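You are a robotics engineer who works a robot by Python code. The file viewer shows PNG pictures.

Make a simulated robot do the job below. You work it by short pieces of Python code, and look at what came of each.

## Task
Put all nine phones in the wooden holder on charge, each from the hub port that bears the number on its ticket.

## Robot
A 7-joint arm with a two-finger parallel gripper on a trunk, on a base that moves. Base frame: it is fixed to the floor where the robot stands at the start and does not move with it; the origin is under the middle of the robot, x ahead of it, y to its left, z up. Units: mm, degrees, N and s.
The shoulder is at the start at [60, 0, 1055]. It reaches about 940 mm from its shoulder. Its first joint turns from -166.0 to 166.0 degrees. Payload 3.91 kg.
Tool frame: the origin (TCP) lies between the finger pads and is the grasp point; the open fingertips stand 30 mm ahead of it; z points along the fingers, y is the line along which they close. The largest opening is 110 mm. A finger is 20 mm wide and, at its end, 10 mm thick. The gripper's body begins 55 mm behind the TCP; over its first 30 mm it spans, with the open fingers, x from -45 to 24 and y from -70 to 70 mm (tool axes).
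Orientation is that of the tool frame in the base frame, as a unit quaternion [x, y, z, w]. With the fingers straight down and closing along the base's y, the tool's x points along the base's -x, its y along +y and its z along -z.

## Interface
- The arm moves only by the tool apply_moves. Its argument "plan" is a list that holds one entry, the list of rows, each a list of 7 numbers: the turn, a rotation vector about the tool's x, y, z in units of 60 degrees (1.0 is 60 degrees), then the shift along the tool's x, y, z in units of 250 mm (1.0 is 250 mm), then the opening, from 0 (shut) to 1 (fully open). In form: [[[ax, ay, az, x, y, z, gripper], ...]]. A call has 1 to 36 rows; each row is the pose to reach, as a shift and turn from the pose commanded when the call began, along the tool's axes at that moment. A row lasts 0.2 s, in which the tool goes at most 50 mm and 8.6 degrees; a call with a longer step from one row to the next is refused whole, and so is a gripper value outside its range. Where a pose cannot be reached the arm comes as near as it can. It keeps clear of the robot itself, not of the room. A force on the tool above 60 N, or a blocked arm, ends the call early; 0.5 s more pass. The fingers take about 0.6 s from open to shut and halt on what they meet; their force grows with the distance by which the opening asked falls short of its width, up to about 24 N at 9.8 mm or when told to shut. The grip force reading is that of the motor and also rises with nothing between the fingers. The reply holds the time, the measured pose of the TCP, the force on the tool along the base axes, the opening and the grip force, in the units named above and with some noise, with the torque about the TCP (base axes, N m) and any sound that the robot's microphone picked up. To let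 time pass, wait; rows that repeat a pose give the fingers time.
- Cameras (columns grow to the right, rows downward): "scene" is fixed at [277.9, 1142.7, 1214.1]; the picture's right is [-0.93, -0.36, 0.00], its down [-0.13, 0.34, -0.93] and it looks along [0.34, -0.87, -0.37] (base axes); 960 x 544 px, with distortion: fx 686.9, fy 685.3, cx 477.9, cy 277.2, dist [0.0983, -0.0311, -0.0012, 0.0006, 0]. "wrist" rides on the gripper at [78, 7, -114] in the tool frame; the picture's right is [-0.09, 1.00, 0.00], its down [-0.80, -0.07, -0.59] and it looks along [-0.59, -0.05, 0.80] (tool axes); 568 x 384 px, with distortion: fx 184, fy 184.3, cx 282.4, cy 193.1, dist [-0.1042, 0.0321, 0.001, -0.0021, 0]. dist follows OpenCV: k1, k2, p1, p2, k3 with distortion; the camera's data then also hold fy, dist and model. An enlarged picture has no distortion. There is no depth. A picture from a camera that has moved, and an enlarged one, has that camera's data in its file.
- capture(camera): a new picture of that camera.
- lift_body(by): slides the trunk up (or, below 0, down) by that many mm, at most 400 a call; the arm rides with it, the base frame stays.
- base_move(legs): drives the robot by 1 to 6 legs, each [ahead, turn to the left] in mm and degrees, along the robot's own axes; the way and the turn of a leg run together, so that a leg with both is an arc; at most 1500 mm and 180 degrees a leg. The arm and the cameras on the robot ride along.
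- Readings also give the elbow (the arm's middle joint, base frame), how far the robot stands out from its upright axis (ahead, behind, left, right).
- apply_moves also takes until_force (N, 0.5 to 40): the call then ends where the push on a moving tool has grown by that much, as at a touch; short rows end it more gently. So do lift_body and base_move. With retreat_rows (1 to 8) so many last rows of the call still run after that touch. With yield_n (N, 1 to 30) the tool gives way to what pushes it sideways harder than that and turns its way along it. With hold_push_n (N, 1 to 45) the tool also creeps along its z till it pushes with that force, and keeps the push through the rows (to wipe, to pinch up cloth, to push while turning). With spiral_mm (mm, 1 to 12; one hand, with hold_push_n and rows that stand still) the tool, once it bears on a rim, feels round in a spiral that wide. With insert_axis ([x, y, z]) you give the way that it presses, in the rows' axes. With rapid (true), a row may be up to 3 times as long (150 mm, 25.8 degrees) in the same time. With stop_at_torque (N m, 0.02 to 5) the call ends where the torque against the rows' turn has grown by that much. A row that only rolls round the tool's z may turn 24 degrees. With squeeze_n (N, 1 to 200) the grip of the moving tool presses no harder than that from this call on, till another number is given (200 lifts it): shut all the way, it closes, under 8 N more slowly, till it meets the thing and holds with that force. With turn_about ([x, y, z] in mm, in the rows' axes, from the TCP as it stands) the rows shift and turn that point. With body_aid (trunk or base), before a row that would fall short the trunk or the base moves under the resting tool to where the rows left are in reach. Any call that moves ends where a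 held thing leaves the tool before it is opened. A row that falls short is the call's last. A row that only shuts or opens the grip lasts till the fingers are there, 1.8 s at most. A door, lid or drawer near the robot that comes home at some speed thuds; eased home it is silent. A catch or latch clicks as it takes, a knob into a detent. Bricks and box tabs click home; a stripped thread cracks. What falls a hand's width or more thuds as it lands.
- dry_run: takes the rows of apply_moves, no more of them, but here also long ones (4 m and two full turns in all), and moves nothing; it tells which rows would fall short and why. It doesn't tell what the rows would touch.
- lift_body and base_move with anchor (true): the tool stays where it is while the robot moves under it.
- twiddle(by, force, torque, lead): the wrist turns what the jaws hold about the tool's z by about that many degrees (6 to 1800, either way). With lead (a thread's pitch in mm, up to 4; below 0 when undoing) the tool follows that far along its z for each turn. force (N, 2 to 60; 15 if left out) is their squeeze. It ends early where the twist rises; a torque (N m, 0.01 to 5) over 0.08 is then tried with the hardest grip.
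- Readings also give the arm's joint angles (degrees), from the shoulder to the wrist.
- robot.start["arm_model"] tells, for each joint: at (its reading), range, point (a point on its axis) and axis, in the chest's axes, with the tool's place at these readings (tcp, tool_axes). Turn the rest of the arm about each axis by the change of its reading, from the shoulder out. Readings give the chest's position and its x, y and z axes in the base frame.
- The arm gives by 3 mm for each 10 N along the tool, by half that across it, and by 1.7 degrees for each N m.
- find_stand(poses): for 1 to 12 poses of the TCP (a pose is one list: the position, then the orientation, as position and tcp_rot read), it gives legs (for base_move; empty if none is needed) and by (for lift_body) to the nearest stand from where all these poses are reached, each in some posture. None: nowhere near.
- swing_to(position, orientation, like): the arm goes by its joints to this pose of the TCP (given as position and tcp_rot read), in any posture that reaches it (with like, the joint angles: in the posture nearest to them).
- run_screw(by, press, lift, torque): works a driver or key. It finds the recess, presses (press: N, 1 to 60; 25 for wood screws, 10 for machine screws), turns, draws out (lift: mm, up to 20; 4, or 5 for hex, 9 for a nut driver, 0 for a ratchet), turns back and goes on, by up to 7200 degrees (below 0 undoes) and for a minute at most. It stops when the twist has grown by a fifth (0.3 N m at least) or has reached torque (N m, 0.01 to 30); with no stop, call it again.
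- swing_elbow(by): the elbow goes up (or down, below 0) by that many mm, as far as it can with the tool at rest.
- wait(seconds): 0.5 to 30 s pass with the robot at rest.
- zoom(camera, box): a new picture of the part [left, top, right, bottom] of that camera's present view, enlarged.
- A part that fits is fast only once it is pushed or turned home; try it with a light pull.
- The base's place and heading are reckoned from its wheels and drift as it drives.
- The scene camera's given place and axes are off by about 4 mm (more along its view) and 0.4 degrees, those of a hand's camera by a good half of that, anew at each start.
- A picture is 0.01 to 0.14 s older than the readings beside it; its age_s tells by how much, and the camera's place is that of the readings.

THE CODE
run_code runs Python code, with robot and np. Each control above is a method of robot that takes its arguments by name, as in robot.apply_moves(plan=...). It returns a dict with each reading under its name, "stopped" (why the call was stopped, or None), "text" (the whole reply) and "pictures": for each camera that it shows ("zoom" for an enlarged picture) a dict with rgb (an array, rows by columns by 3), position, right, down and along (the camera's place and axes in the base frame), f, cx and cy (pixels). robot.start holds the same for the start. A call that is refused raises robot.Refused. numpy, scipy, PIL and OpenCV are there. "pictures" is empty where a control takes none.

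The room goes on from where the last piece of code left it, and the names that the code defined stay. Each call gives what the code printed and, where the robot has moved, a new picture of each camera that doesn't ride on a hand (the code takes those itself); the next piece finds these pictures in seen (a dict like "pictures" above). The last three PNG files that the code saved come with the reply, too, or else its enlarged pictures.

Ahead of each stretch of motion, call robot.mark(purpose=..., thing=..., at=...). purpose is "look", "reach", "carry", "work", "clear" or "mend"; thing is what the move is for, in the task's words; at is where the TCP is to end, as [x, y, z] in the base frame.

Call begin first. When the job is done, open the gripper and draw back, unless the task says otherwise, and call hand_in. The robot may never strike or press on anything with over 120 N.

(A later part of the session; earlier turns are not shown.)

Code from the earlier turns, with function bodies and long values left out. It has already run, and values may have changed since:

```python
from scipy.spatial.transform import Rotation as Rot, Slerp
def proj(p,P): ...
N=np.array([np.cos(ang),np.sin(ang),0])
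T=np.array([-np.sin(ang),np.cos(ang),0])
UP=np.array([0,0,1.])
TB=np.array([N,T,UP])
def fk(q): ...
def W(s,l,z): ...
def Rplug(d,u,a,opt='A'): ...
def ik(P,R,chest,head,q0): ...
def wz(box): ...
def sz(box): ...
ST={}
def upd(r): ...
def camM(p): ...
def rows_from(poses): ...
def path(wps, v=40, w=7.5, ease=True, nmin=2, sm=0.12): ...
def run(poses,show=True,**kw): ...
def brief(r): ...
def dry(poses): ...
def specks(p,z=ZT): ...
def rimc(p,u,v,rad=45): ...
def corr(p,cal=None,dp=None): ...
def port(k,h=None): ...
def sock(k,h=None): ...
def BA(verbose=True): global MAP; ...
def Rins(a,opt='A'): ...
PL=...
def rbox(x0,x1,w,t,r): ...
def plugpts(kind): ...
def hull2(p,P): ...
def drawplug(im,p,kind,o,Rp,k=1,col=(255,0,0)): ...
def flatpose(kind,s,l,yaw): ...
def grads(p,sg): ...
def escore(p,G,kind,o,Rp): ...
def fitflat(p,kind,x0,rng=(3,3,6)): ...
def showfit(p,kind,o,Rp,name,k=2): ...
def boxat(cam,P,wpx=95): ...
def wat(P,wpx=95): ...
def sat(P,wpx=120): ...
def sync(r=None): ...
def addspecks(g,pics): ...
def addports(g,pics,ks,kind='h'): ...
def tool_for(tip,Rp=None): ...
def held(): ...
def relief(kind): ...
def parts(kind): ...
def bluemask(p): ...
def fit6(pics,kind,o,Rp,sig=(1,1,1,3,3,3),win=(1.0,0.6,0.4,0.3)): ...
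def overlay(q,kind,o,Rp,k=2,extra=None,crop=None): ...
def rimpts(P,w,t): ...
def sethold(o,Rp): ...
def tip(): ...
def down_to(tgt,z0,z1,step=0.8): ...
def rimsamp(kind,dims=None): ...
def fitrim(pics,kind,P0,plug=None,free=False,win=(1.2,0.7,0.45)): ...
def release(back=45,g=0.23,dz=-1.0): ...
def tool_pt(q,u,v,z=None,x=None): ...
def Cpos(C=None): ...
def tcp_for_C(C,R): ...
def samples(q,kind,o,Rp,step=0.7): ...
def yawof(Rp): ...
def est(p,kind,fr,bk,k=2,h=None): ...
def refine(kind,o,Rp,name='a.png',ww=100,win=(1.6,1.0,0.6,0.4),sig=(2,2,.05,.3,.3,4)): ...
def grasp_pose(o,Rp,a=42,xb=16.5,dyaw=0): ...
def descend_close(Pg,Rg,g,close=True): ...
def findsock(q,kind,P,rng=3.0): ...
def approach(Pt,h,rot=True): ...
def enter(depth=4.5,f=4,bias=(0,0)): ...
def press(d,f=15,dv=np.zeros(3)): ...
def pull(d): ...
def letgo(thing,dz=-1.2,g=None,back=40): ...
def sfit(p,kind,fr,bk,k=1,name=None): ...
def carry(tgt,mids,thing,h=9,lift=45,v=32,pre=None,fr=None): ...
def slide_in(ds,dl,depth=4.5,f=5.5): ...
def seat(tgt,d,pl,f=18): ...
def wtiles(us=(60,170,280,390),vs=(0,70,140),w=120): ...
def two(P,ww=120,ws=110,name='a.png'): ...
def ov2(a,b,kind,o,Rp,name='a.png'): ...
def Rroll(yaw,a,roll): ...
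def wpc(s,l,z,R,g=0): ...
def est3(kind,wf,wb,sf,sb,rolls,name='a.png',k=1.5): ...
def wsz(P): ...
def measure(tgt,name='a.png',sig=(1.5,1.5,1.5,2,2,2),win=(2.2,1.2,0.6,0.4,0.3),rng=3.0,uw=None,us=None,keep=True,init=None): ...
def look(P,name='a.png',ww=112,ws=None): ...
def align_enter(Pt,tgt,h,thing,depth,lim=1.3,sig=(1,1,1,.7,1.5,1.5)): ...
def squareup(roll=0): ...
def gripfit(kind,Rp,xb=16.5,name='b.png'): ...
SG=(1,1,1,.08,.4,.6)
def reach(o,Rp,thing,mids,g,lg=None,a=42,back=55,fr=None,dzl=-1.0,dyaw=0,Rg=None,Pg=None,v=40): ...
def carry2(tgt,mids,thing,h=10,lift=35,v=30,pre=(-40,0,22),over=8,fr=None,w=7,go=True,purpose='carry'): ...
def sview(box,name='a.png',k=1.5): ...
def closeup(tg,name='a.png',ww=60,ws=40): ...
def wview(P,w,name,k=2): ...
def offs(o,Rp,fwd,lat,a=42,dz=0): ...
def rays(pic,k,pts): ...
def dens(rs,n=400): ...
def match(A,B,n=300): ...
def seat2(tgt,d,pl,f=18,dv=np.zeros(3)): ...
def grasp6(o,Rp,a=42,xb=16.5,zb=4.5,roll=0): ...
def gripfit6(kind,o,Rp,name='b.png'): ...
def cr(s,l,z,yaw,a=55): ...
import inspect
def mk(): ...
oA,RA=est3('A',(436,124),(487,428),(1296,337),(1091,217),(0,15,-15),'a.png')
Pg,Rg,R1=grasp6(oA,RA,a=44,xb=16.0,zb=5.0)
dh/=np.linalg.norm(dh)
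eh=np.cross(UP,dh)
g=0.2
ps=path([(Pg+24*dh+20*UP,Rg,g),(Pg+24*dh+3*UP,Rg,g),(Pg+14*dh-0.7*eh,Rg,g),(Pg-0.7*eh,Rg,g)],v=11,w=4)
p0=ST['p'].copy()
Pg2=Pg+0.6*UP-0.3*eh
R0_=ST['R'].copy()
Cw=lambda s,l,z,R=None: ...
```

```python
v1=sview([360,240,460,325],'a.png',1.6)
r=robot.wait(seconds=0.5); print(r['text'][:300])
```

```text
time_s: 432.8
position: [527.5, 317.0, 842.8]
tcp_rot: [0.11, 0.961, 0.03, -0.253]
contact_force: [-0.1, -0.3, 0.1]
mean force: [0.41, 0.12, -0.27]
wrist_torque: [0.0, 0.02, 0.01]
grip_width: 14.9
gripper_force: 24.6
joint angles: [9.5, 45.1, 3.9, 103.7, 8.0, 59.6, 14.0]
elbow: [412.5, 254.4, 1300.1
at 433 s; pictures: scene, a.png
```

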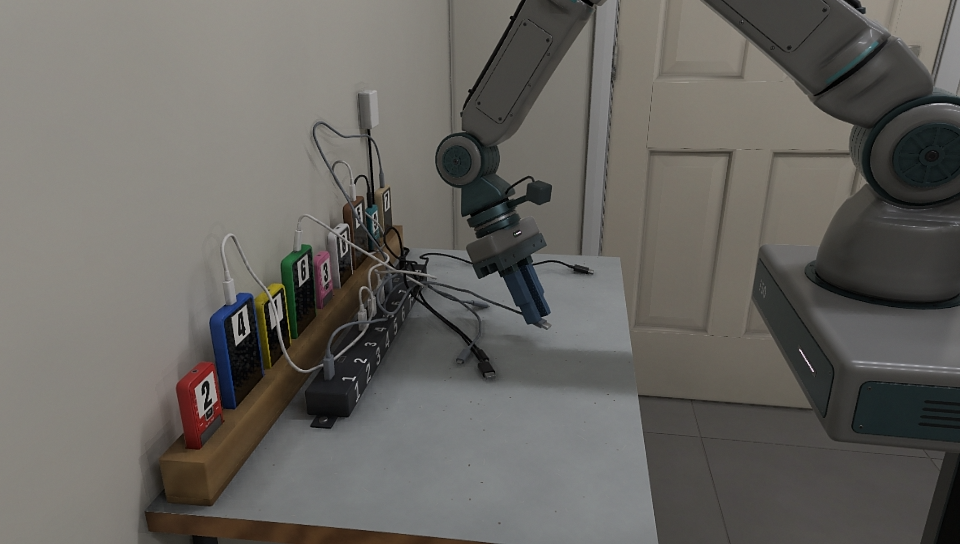

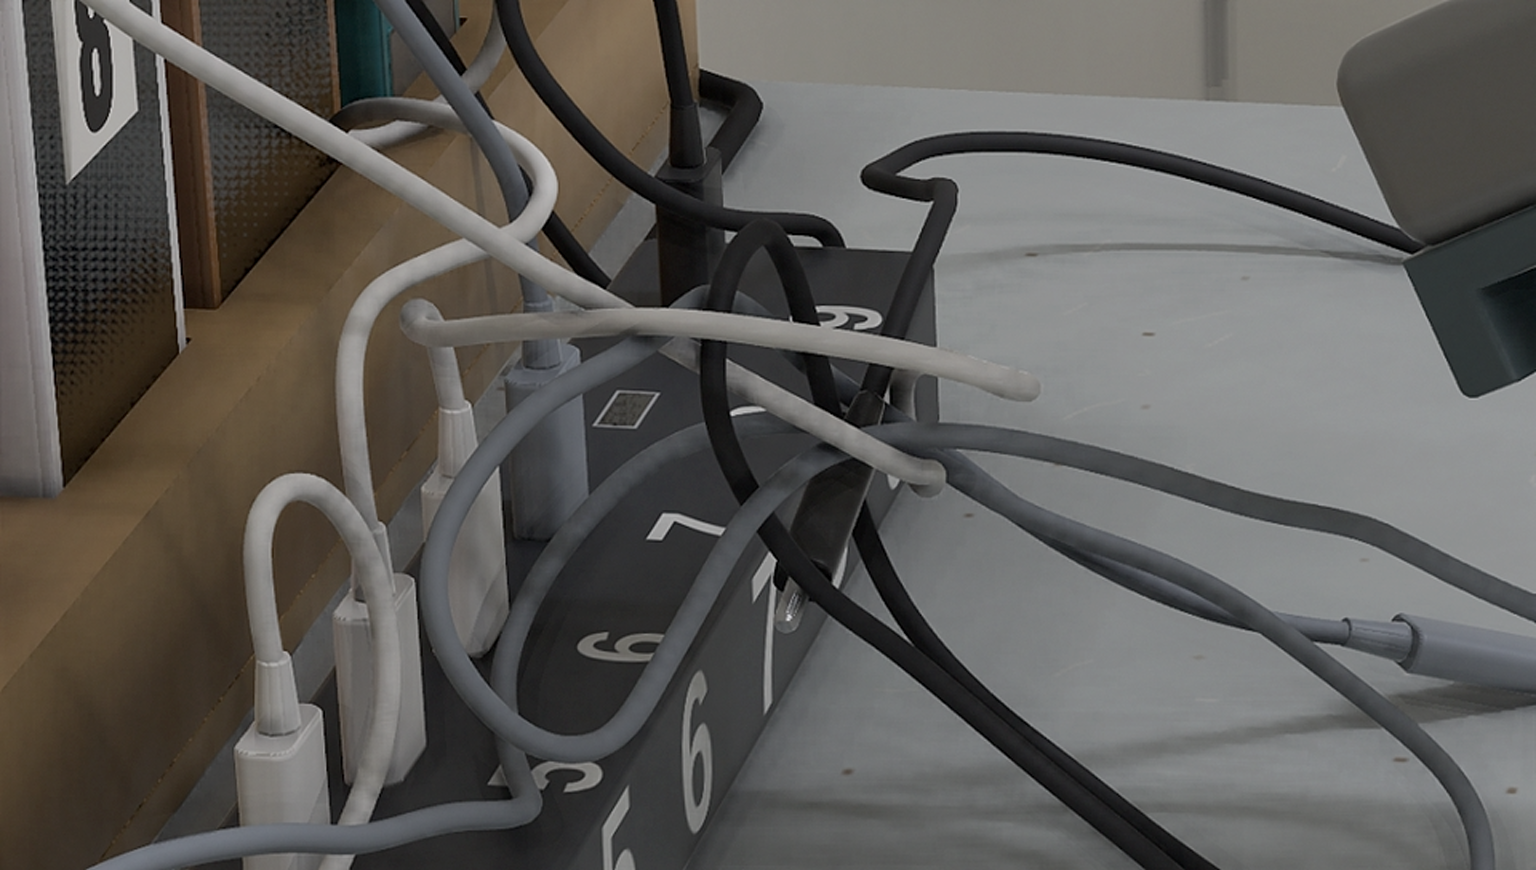

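```python
tgt=port(8); print(TB@tgt)
ps=carry2(tgt,[W(640,115,885),W(715,62,900)],'grey cable USB plug to hub port 8',h=10,lift=(5,-8,18),pre=(-22,-4,36),fr=[.45,.85],go=False)
```

```text
[801.85  72.9  812.46]
16 every row is in reach
tcp [589. 185. 852.] tip [563. 198. 818.] z [-0.44  0.22 -0.87] dir [-0.87  0.4  -0.29] cam [581. 196. 990.]
tcp [597. 174. 861.] tip [573. 186. 825.] z [-0.38  0.2  -0.9 ] dir [-0.86  0.38 -0.35] cam [579. 188. 998.]
tcp [606. 161. 868.] tip [586. 172. 830.] z [-0.3   0.17 -0.94] dir [-0.83  0.34 -0.45] cam [ 575.  177. 1002.]
tcp [616. 148. 873.] tip [599. 157. 832.] z [-0.19  0.14 -0.97] dir [-0.78  0.31 -0.54] cam [ 569.  166. 1002.]
tcp [625. 135. 878.] tip [613. 143. 835.] z [-0.09  0.11 -0.99] dir [-0.72  0.27 -0.64] cam [ 564.  154. 1000.]
tcp [635. 122. 882.] tip [628. 128. 839.] z [ 0.02  0.08 -1.  ] dir [-0.66  0.23 -0.72] cam [560. 142. 997.]
tcp [648. 110. 886.] tip [646. 115. 842.] z [ 0.13  0.06 -0.99] dir [-0.58  0.19 -0.79] cam [560. 129. 991.]
tcp [664.  98. 890.] tip [666. 102. 845.] z [ 0.23  0.04 -0.97] dir [-0.49  0.15 -0.86] cam [564. 117. 984.]
tcp [680.  86. 893.] tip [688.  89. 849.] z [ 0.34  0.03 -0.94] dir [-0.4   0.11 -0.91] cam [571. 104. 975.]
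tcp [697.  75. 896.] tip [709.  77. 853.] z [ 0.44  0.02 -0.9 ] dir [-0.3   0.08 -0.95] cam [578.  90. 965.]
tcp [715.  67. 898.] tip [732.  68. 857.] z [ 0.54  0.01 -0.84] dir [-0.2   0.05 -0.98] cam [589.  80. 953.]
tcp [737.  65. 897.] tip [757.  67. 857.] z [ 0.62  0.01 -0.78] dir [-0.09  0.02 -1.  ] cam [605.  75. 938.]
tcp [757.  68. 886.] tip [781.  69. 848.] z [ 0.68  0.01 -0.74] dir [-0.02  0.01 -1.  ] cam [623.  76. 918.]
tcp [772.  71. 870.] tip [797.  72. 833.] z [ 0.69  0.02 -0.72] dir [-0. -0. -1.] cam [637.  78. 899.]
tcp [776.  72. 863.] tip [800.  73. 826.] z [ 0.69  0.02 -0.72] dir [-0. -0. -1.] cam [641.  79. 892.]
tcp [778.  72. 860.] tip [802.  73. 822.] z [ 0.69  0.02 -0.72] dir [-0. -0. -1.] cam [642.  79. 888.]
at 433 s; pictures: scene
```

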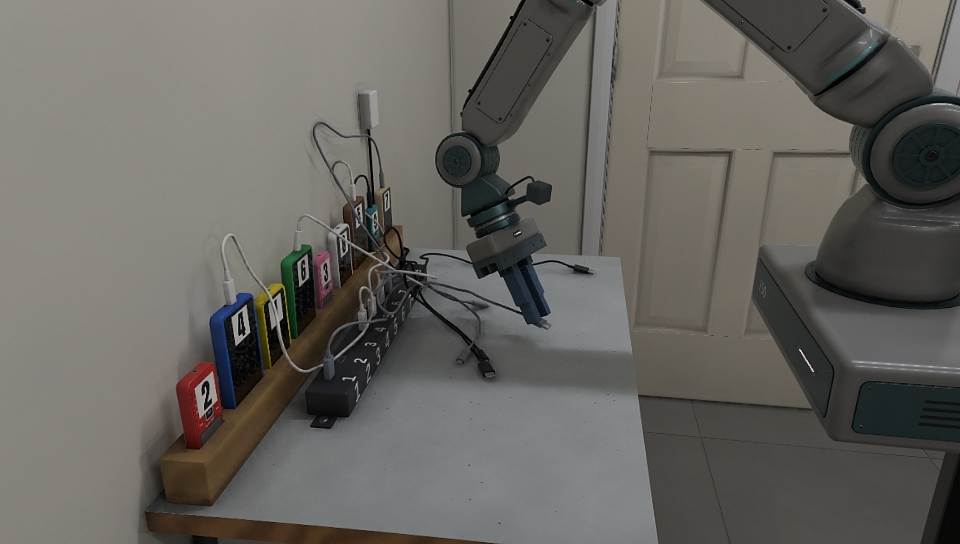

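```python
Pi,Ri=tool_for(tgt+10*UP); p0,R0_=ST['p'].copy(),ST['R'].copy(); sl_=Slerp([0,1],Rot.from_matrix([R0_,Ri]))
robot.mark(purpose='carry',thing='grey cable USB plug to hub port 8',at=tool_for(tgt)[0].tolist())
r=run(path([(p0+5*N-14*T+16*UP,sl_(.05).as_matrix(),0),(W(625,105,882),sl_(.45).as_matrix(),0),(W(688,52,900),sl_(.85).as_matrix(),0)],v=30,w=7))
v1=sview([330,200,530,385],'a.png',1.6)
w1=wview(W(765,115,830),230,'b.png',2.4)
```

```text
stop: None | tcp [687.02  50.13 897.47] | F [-0.05 -0.19 -0.5 ] | gw 14.9 24.2 | q [ 42.  35.  25. 119.   3.  -2. -22.] | t 435.8
   > joints allow a turn about the tool's z of: [290.0, -240.0]
at 436 s; pictures: scene, a.png, b.png
```

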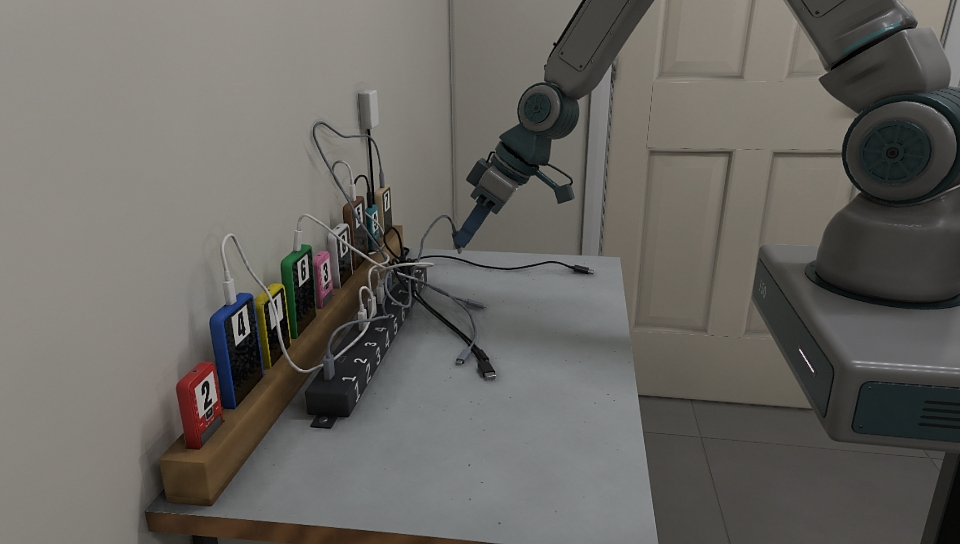

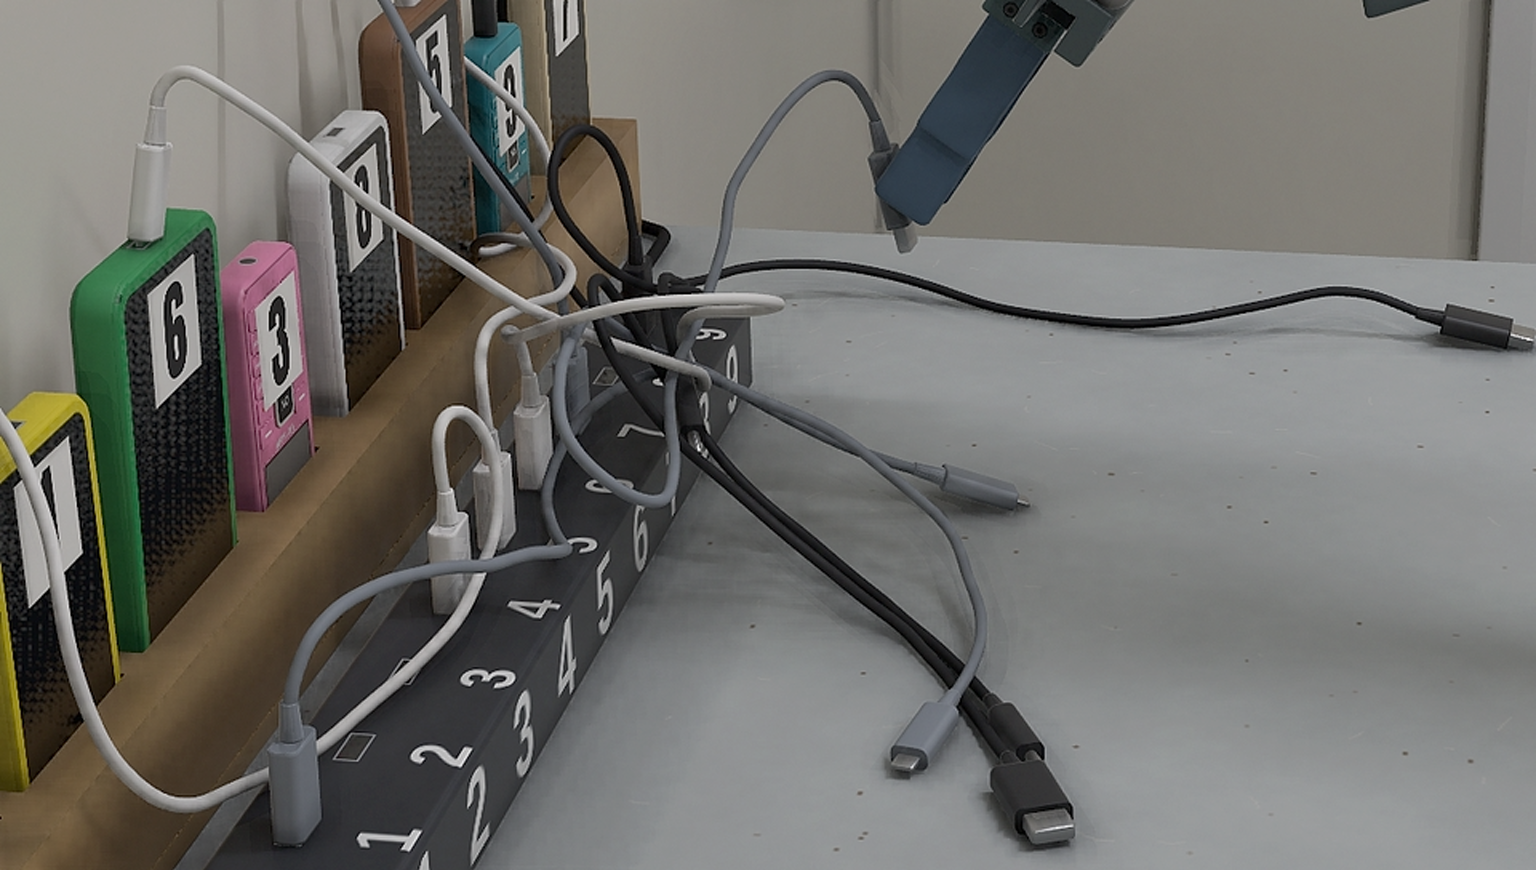

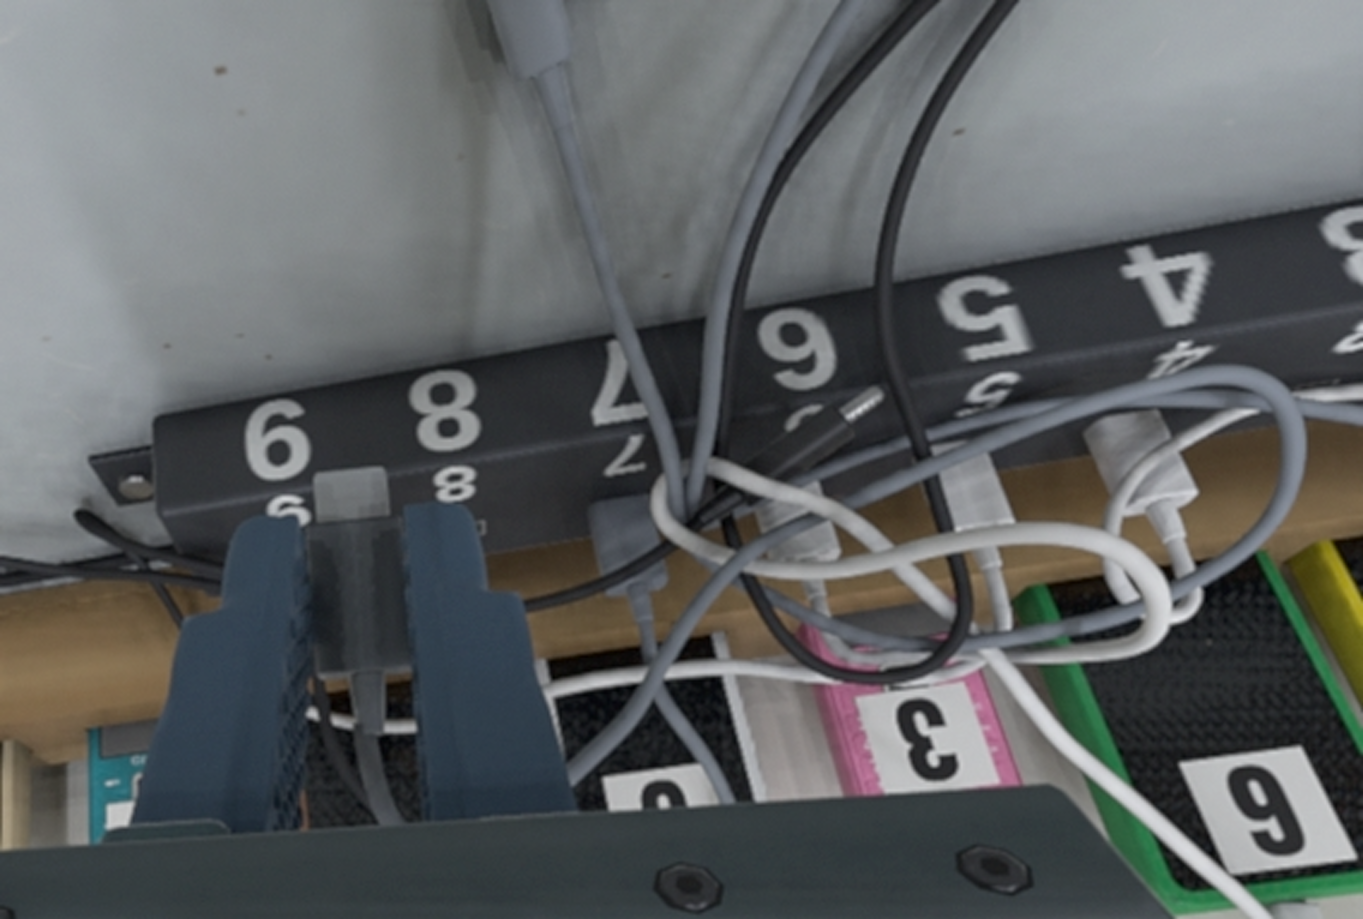

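```python
w1=wview(W(768,150,840),125,'b.png',2.6)
v1=sview([362,238,452,322],'a.png',1.6)
```

```text
at 436 s; pictures: b.png, a.png
```

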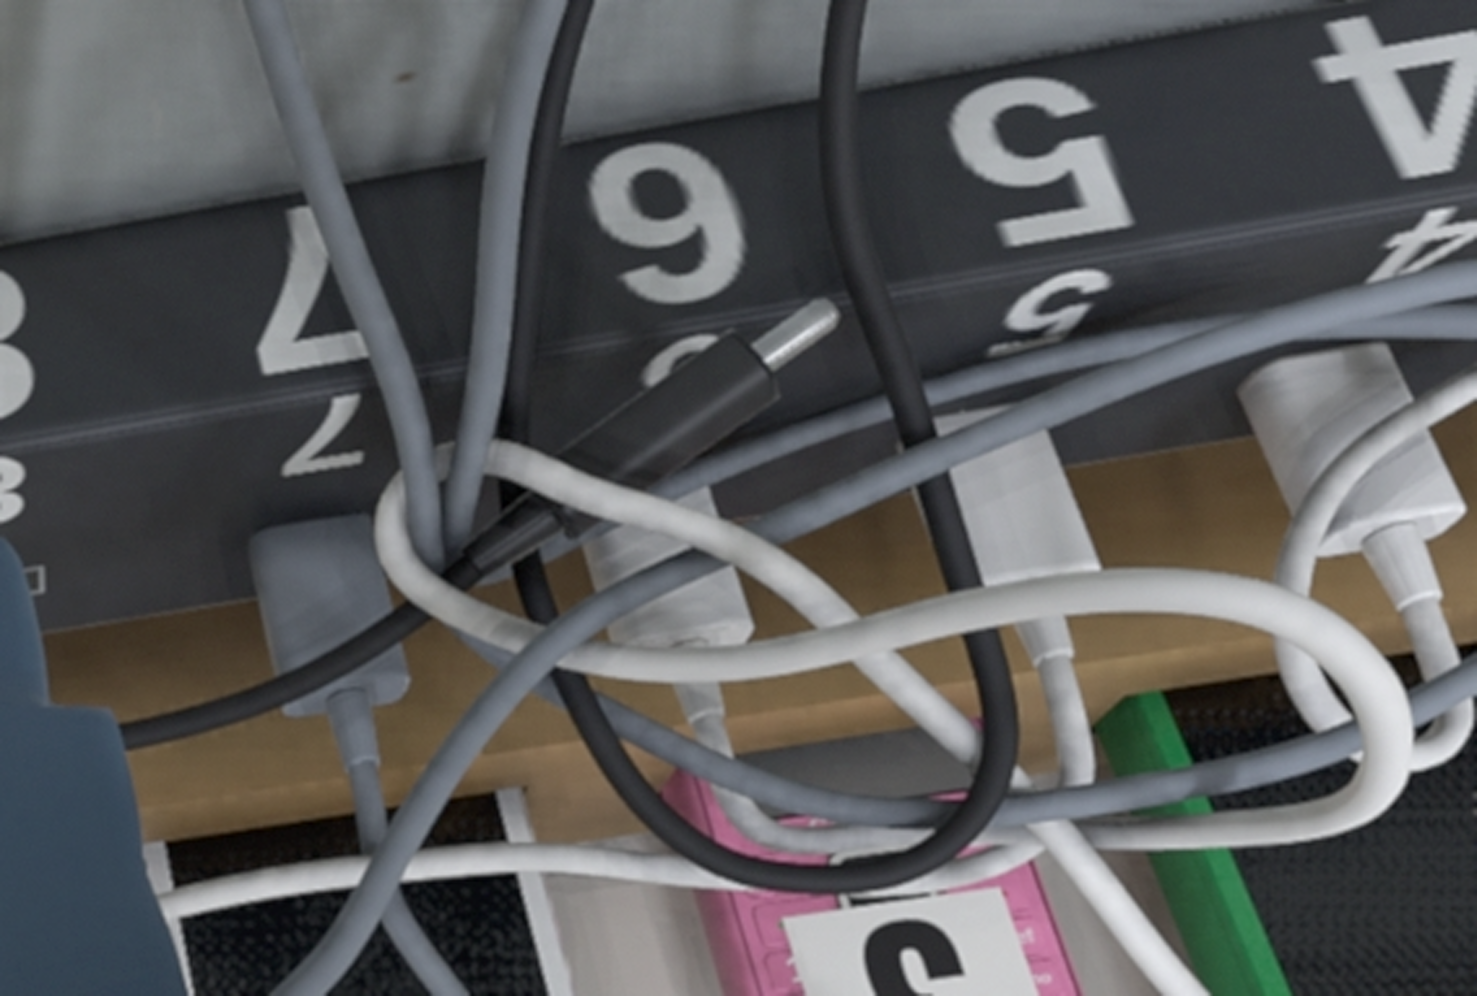

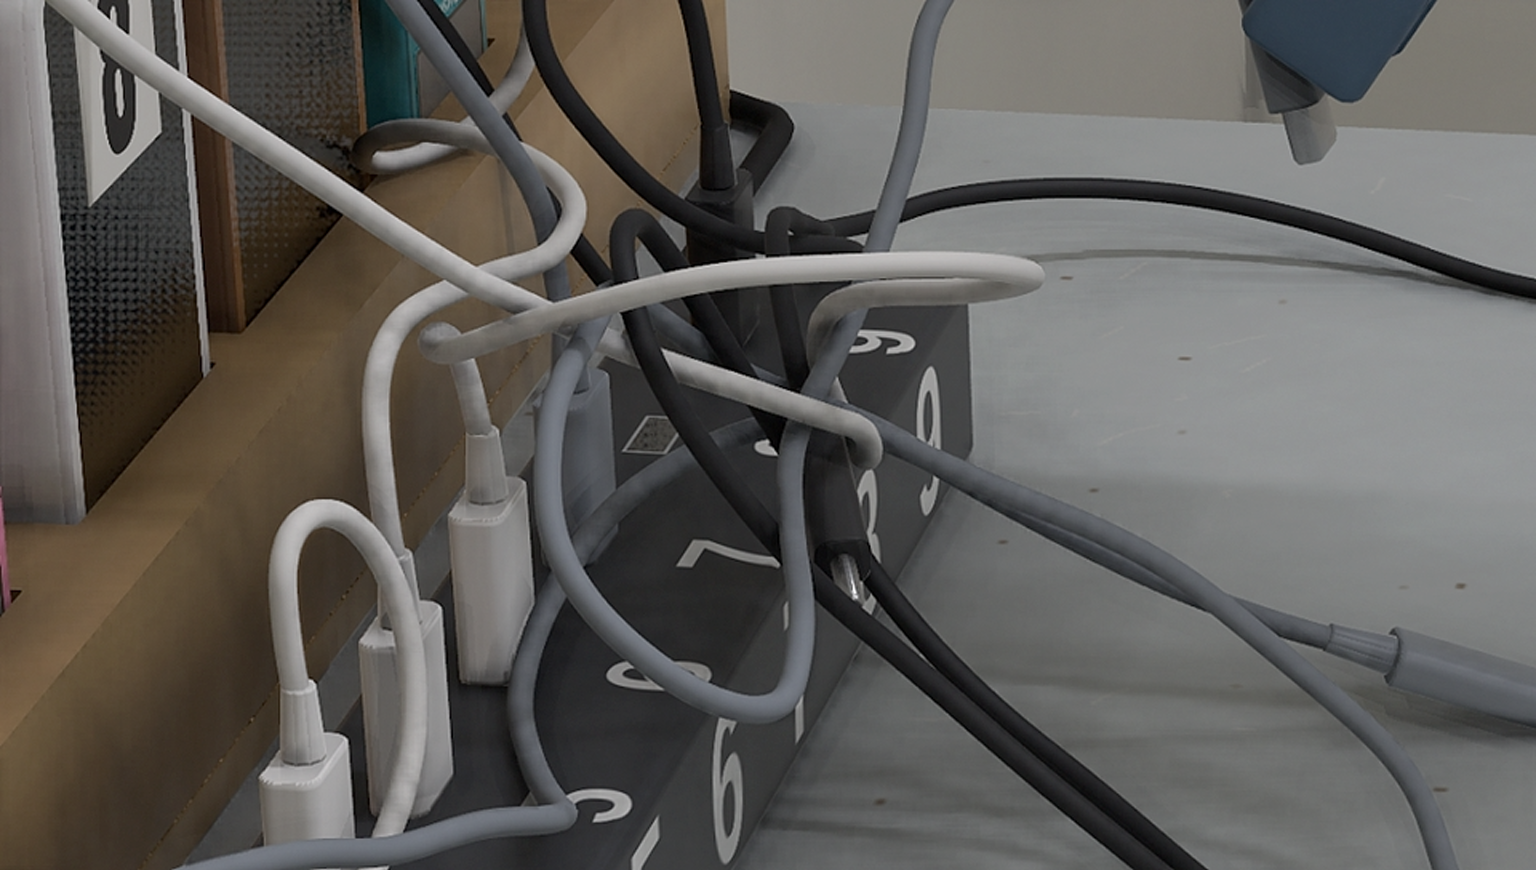

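```python
BUN=dict(w=w1,s=v1)
Pi,Ri=tool_for(tgt+10*UP); pr=Pi-24*N-8*T+34*UP
ps=path([(pr,Ri,0),(Pi+8*UP+0.15*(pr-Pi)*[1,1,0],Ri,0),(Pi,Ri,0)],v=25,w=6)
ps=ps[:-1]+[((ps[-2][0]*.35+Pi*.65),Ri,0),ps[-1]]
r=run(ps); print(TB@(ST['p']-Pi))
v1=sview([330,200,530,385],'b.png',1.5)
Pt=measure(tgt,'a.png',sig=(1.5,1.5,1.5,.08,1.5,1))
```

```text
stop: None | tcp [779.71  72.61 859.19] | F [-0.25 -1.07 -0.5 ] | gw 14.9 23.9 | q [ 35.  48.  25. 108.   0. -13. -24.] | t 437.5
   > joints allow a turn about the tool's z of: [310.0, -290.0]
[ 2.14  0.6  -0.7 ]
fit [-0.05 -0.33  1.07 -0.04 -4.03 -0.81] [95, 111] | sock [799.96  72.96 814.94] shift [-1.9   0.06  2.48] cam [ 0.91 -0.53  1.88] scores 52 13
tip-socket [3.09 0.6  8.66] ang [0.91 4.29 0.21]
at 438 s; pictures: scene, b.png, a.png
```

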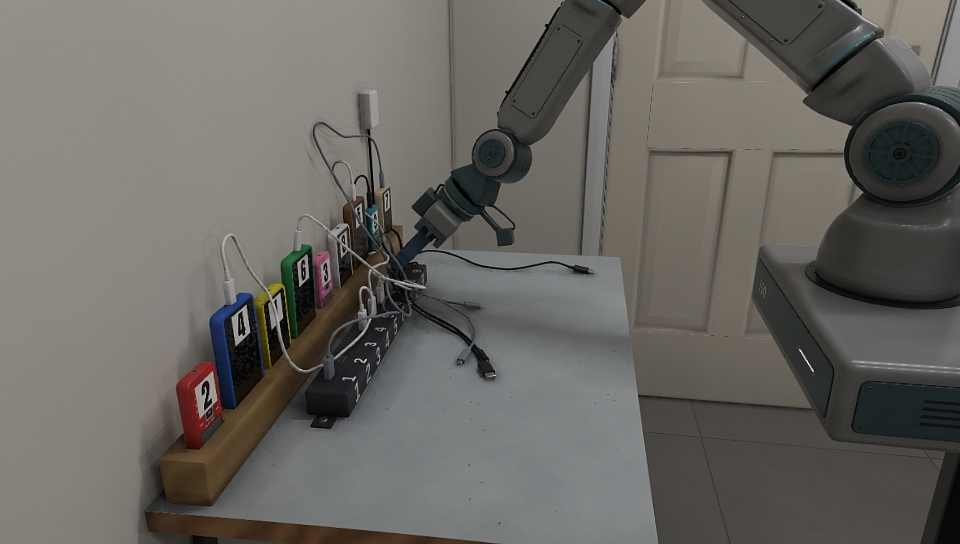

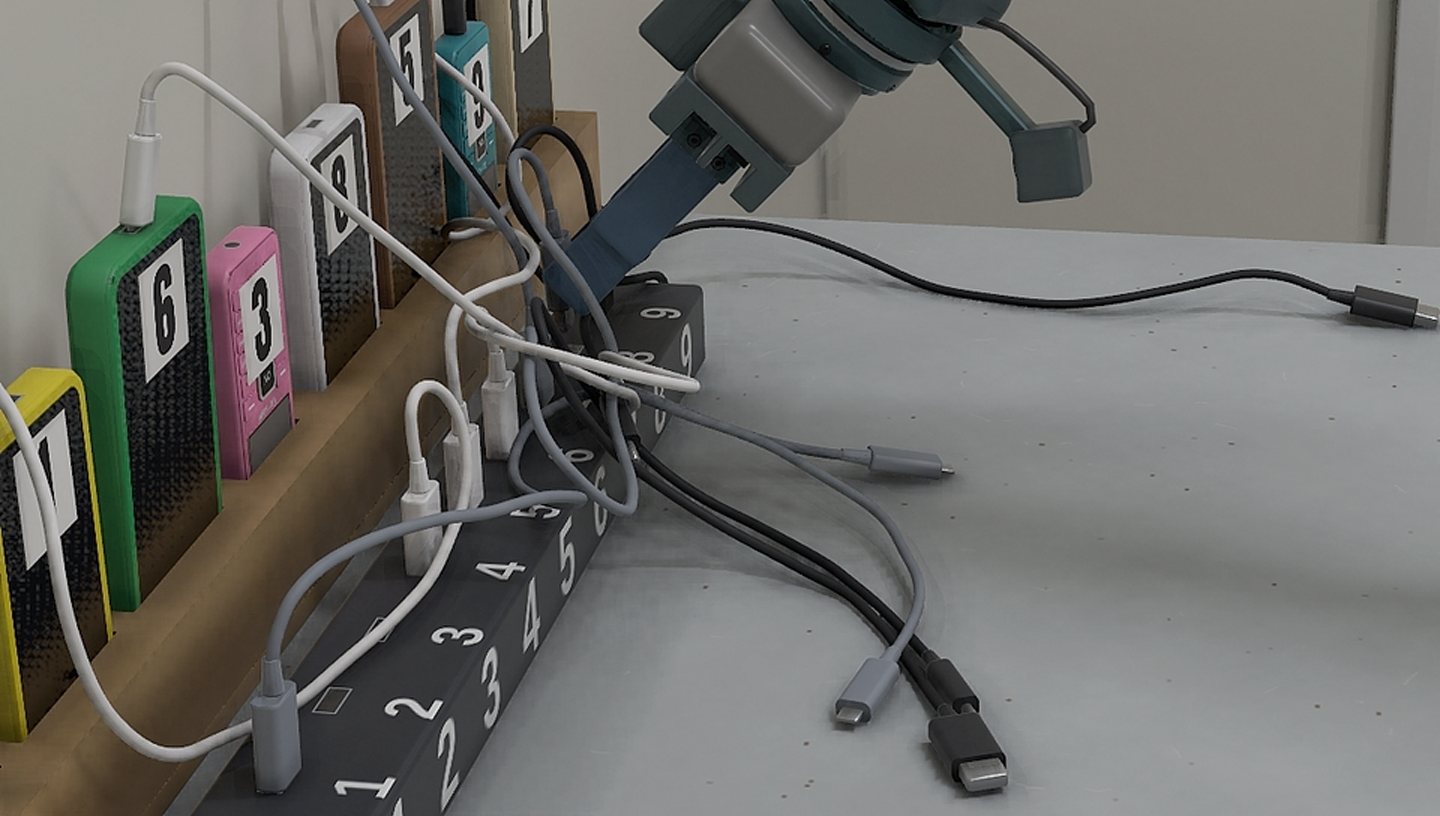

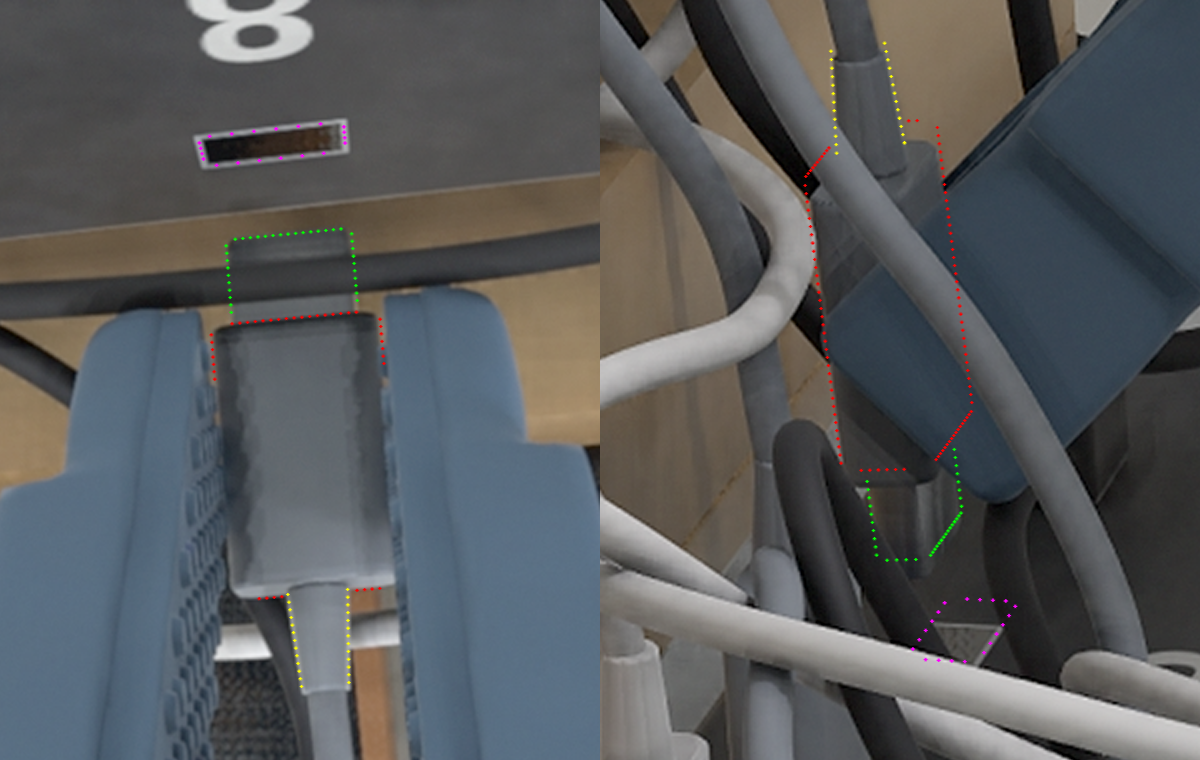

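```python
p0,R0_=ST['p'].copy(),ST['R'].copy()
robot.mark(purpose='work',thing='black lead (sweep it away from hub port 8)',at=(p0-40*N).tolist())
ps=path([(p0-12*N-3*UP,R0_,0),(p0-40*N-5*UP,R0_,0)],v=11,ease=False)+path([],v=10) if False else None
pts=[(-6,-2),(-15,-3.5),(-25,-4.5),(-35,-5),(-41,-4),(-40,3),(-32,11),(-20,14),(-8,13),(0,9),(0,4),(-1,1),(-1.5,0)]
r=run([(p0+a_*N+b_*UP,R0_,0) for a_,b_ in pts],until_force=4); print(TB@(ST['p']-p0))
v1=sview([330,200,530,385],'b.png',1.5)
hs=corr(sat((held()[0]+30*UP+tgt)/2,wsz(tgt)))
Pt=measure(tgt,'a.png',sig=(1.5,1.5,1.5,.08,1.5,1),us=proj(hs,tgt))
```

```text
stop: None | tcp [776.53  71.71 860.51] | F [-0.73 -0.04 -0.3 ] | gw 14.9 23.7 | q [ 35.  47.  25. 109.  -0. -14. -24.] | t 442.3
   > joints allow a turn about the tool's z of: [310.0, -290.0]
[-3.18 -0.89  1.32]
fit [ 0.72  0.47 -2.36 -1.72  0.38  0.22] [97, 121] | sock [802.2   71.64 811.94] shift [ 0.35 -1.26 -0.52] cam [ 0.16 -0.1   0.34] scores 51 20
tip-socket [-0.73  0.93 10.54] ang [0.71 3.9  1.95]
at 442 s; pictures: scene, b.png, a.png
```

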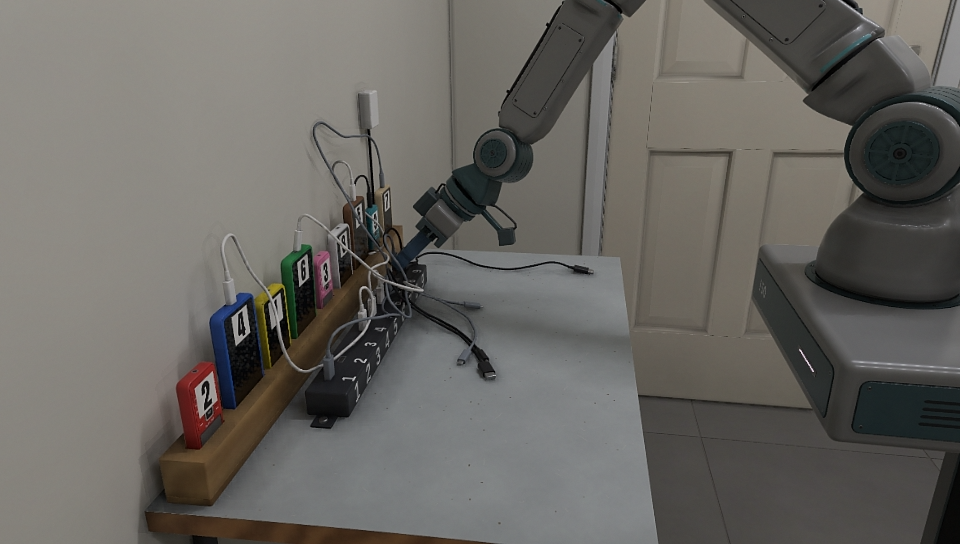

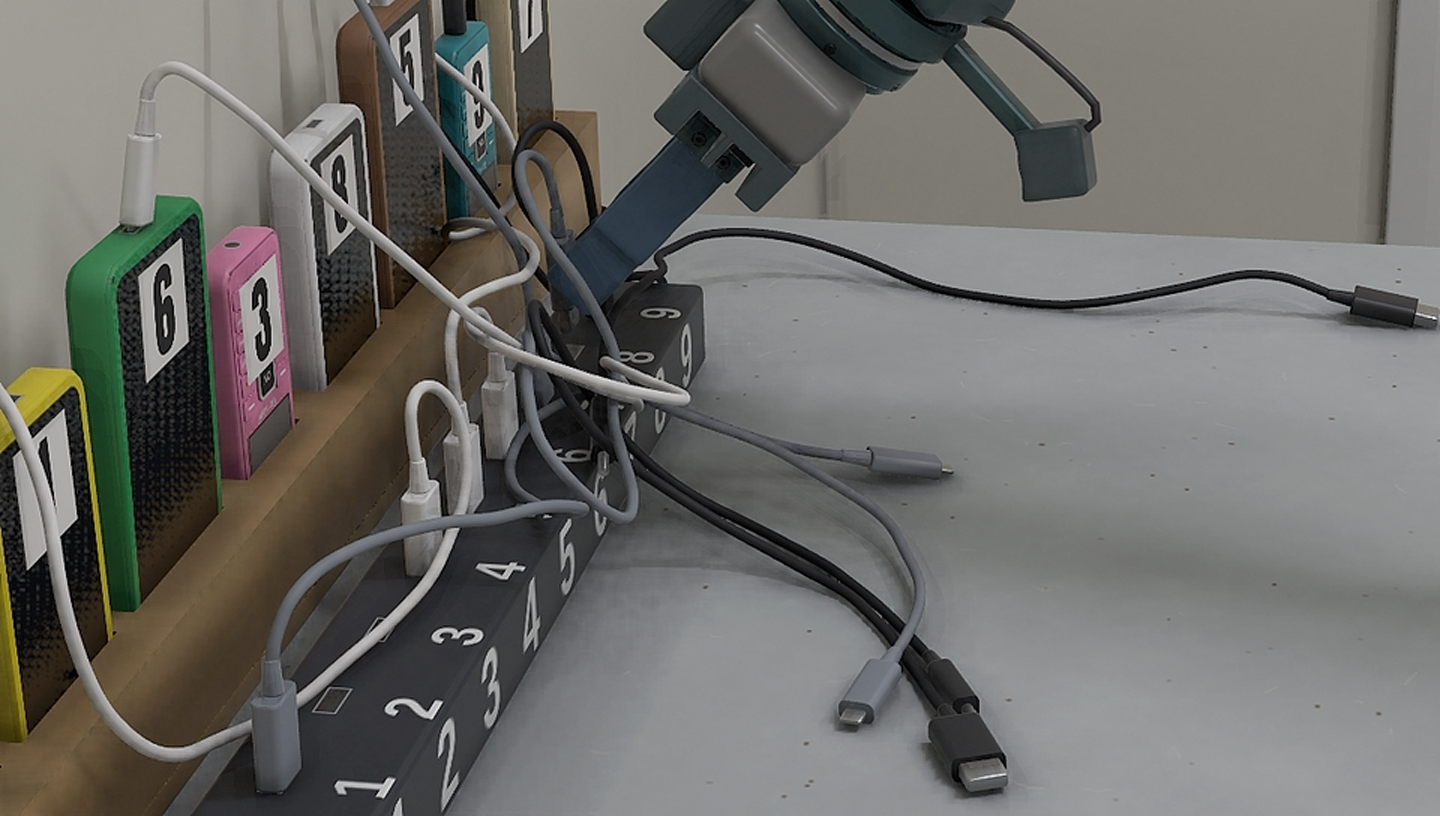

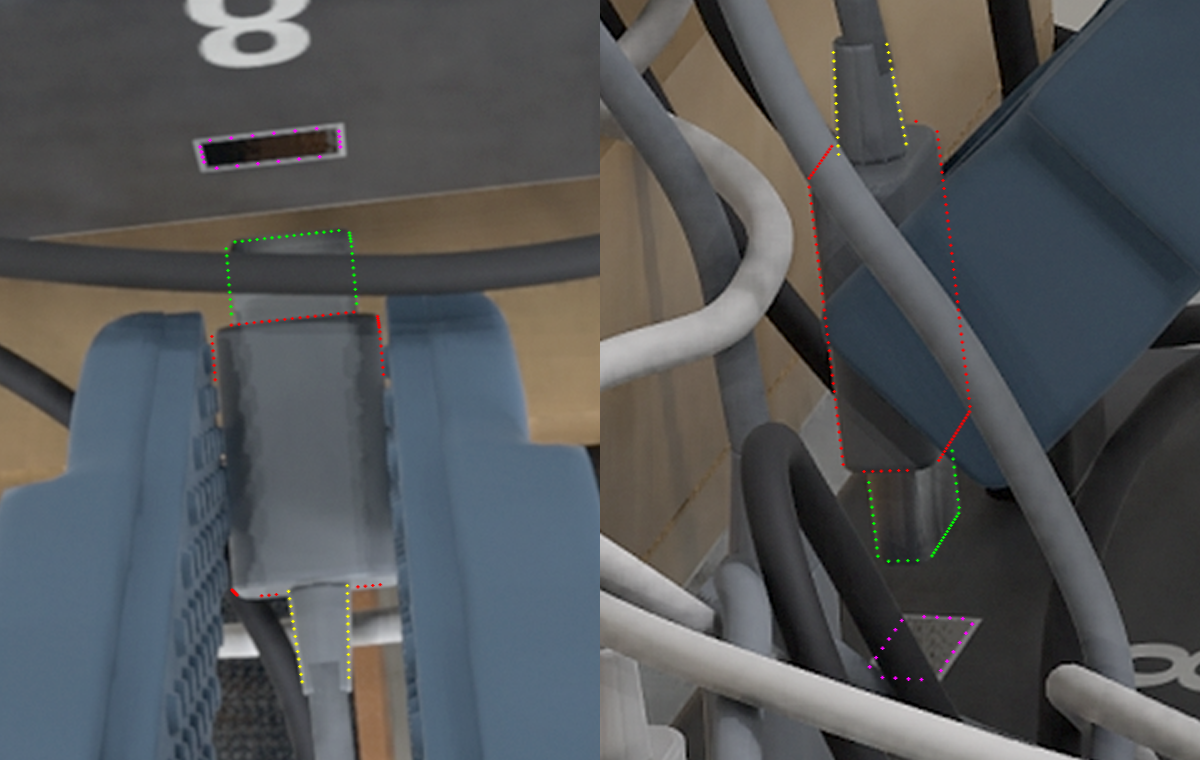

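```python
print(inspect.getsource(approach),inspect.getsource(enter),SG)
def meas_pred(tgt,name='a.png',sig=None,**kw):
    hs=corr(sat((held()[0]+30*UP+tgt)/2,wsz(tgt)))
    return measure(tgt,name,sig=sig or SG,us=proj(hs,tgt),**kw)
robot.mark(purpose='work',thing='grey cable USB plug into hub port 8',at=tool_for(Pt-PL['A']['ml']*UP)[0].tolist())
approach(Pt,6); Pt=meas_pred(tgt); e=ST['meas']['e']
```

```text
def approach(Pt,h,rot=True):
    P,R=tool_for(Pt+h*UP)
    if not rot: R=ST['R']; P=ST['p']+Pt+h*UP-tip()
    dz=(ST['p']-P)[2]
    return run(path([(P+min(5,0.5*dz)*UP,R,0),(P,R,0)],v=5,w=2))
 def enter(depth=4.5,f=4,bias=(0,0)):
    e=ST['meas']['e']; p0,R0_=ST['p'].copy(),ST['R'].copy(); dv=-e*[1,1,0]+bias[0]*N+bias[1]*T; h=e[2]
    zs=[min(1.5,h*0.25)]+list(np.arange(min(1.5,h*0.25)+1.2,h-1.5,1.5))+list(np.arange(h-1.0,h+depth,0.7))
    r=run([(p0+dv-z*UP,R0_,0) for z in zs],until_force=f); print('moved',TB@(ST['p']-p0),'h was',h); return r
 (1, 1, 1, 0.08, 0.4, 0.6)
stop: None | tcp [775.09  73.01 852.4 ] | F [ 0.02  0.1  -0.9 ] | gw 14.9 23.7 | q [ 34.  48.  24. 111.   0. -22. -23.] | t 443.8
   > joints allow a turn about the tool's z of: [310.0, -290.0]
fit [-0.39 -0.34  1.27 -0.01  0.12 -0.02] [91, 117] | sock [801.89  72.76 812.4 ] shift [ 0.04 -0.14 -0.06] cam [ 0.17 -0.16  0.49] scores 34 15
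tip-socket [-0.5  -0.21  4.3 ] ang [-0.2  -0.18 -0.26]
at 444 s; pictures: scene, a.png
```

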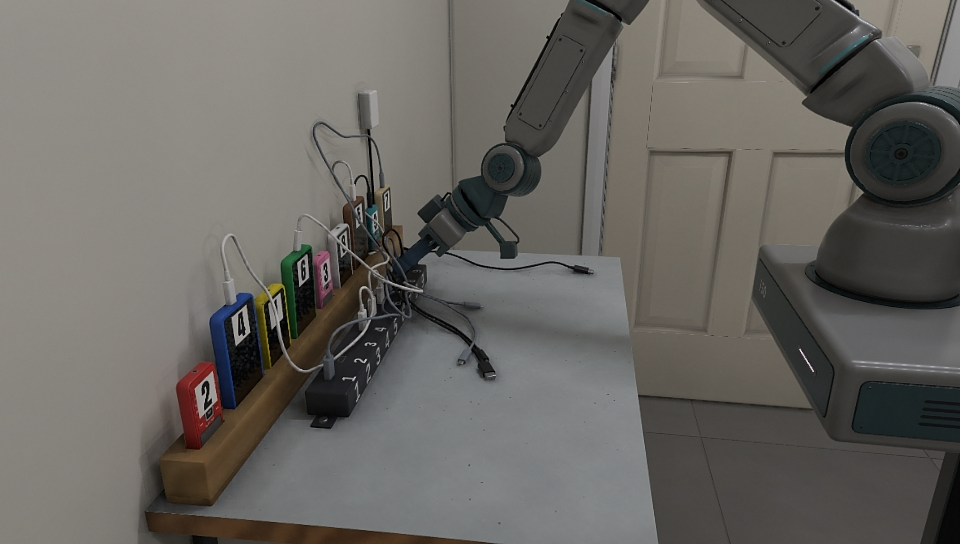

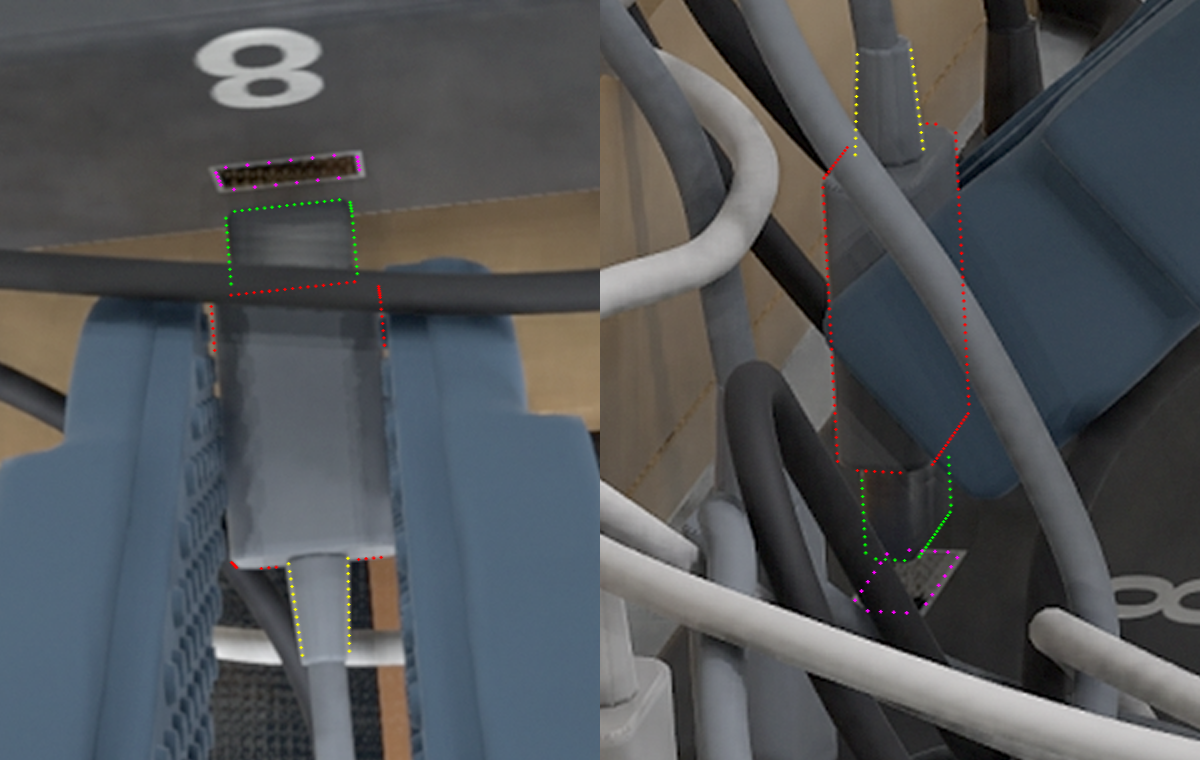

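```python
r=enter(4.5,bias=(-0.1,0.25)); look(tgt+12*UP,'b.png')
```

```text
stop: None | tcp [774.43  73.81 845.29] | F [-0.2   0.46  2.6 ] | gw 14.9 24.2 | q [ 34.  49.  24. 111.   0. -23. -23.] | t 445.9
   > joints allow a turn about the tool's z of: [310.0, -290.0]
moved [-0.65  0.8  -7.11] h was 4.300650537985916
at 446 s; pictures: scene, b.png
```

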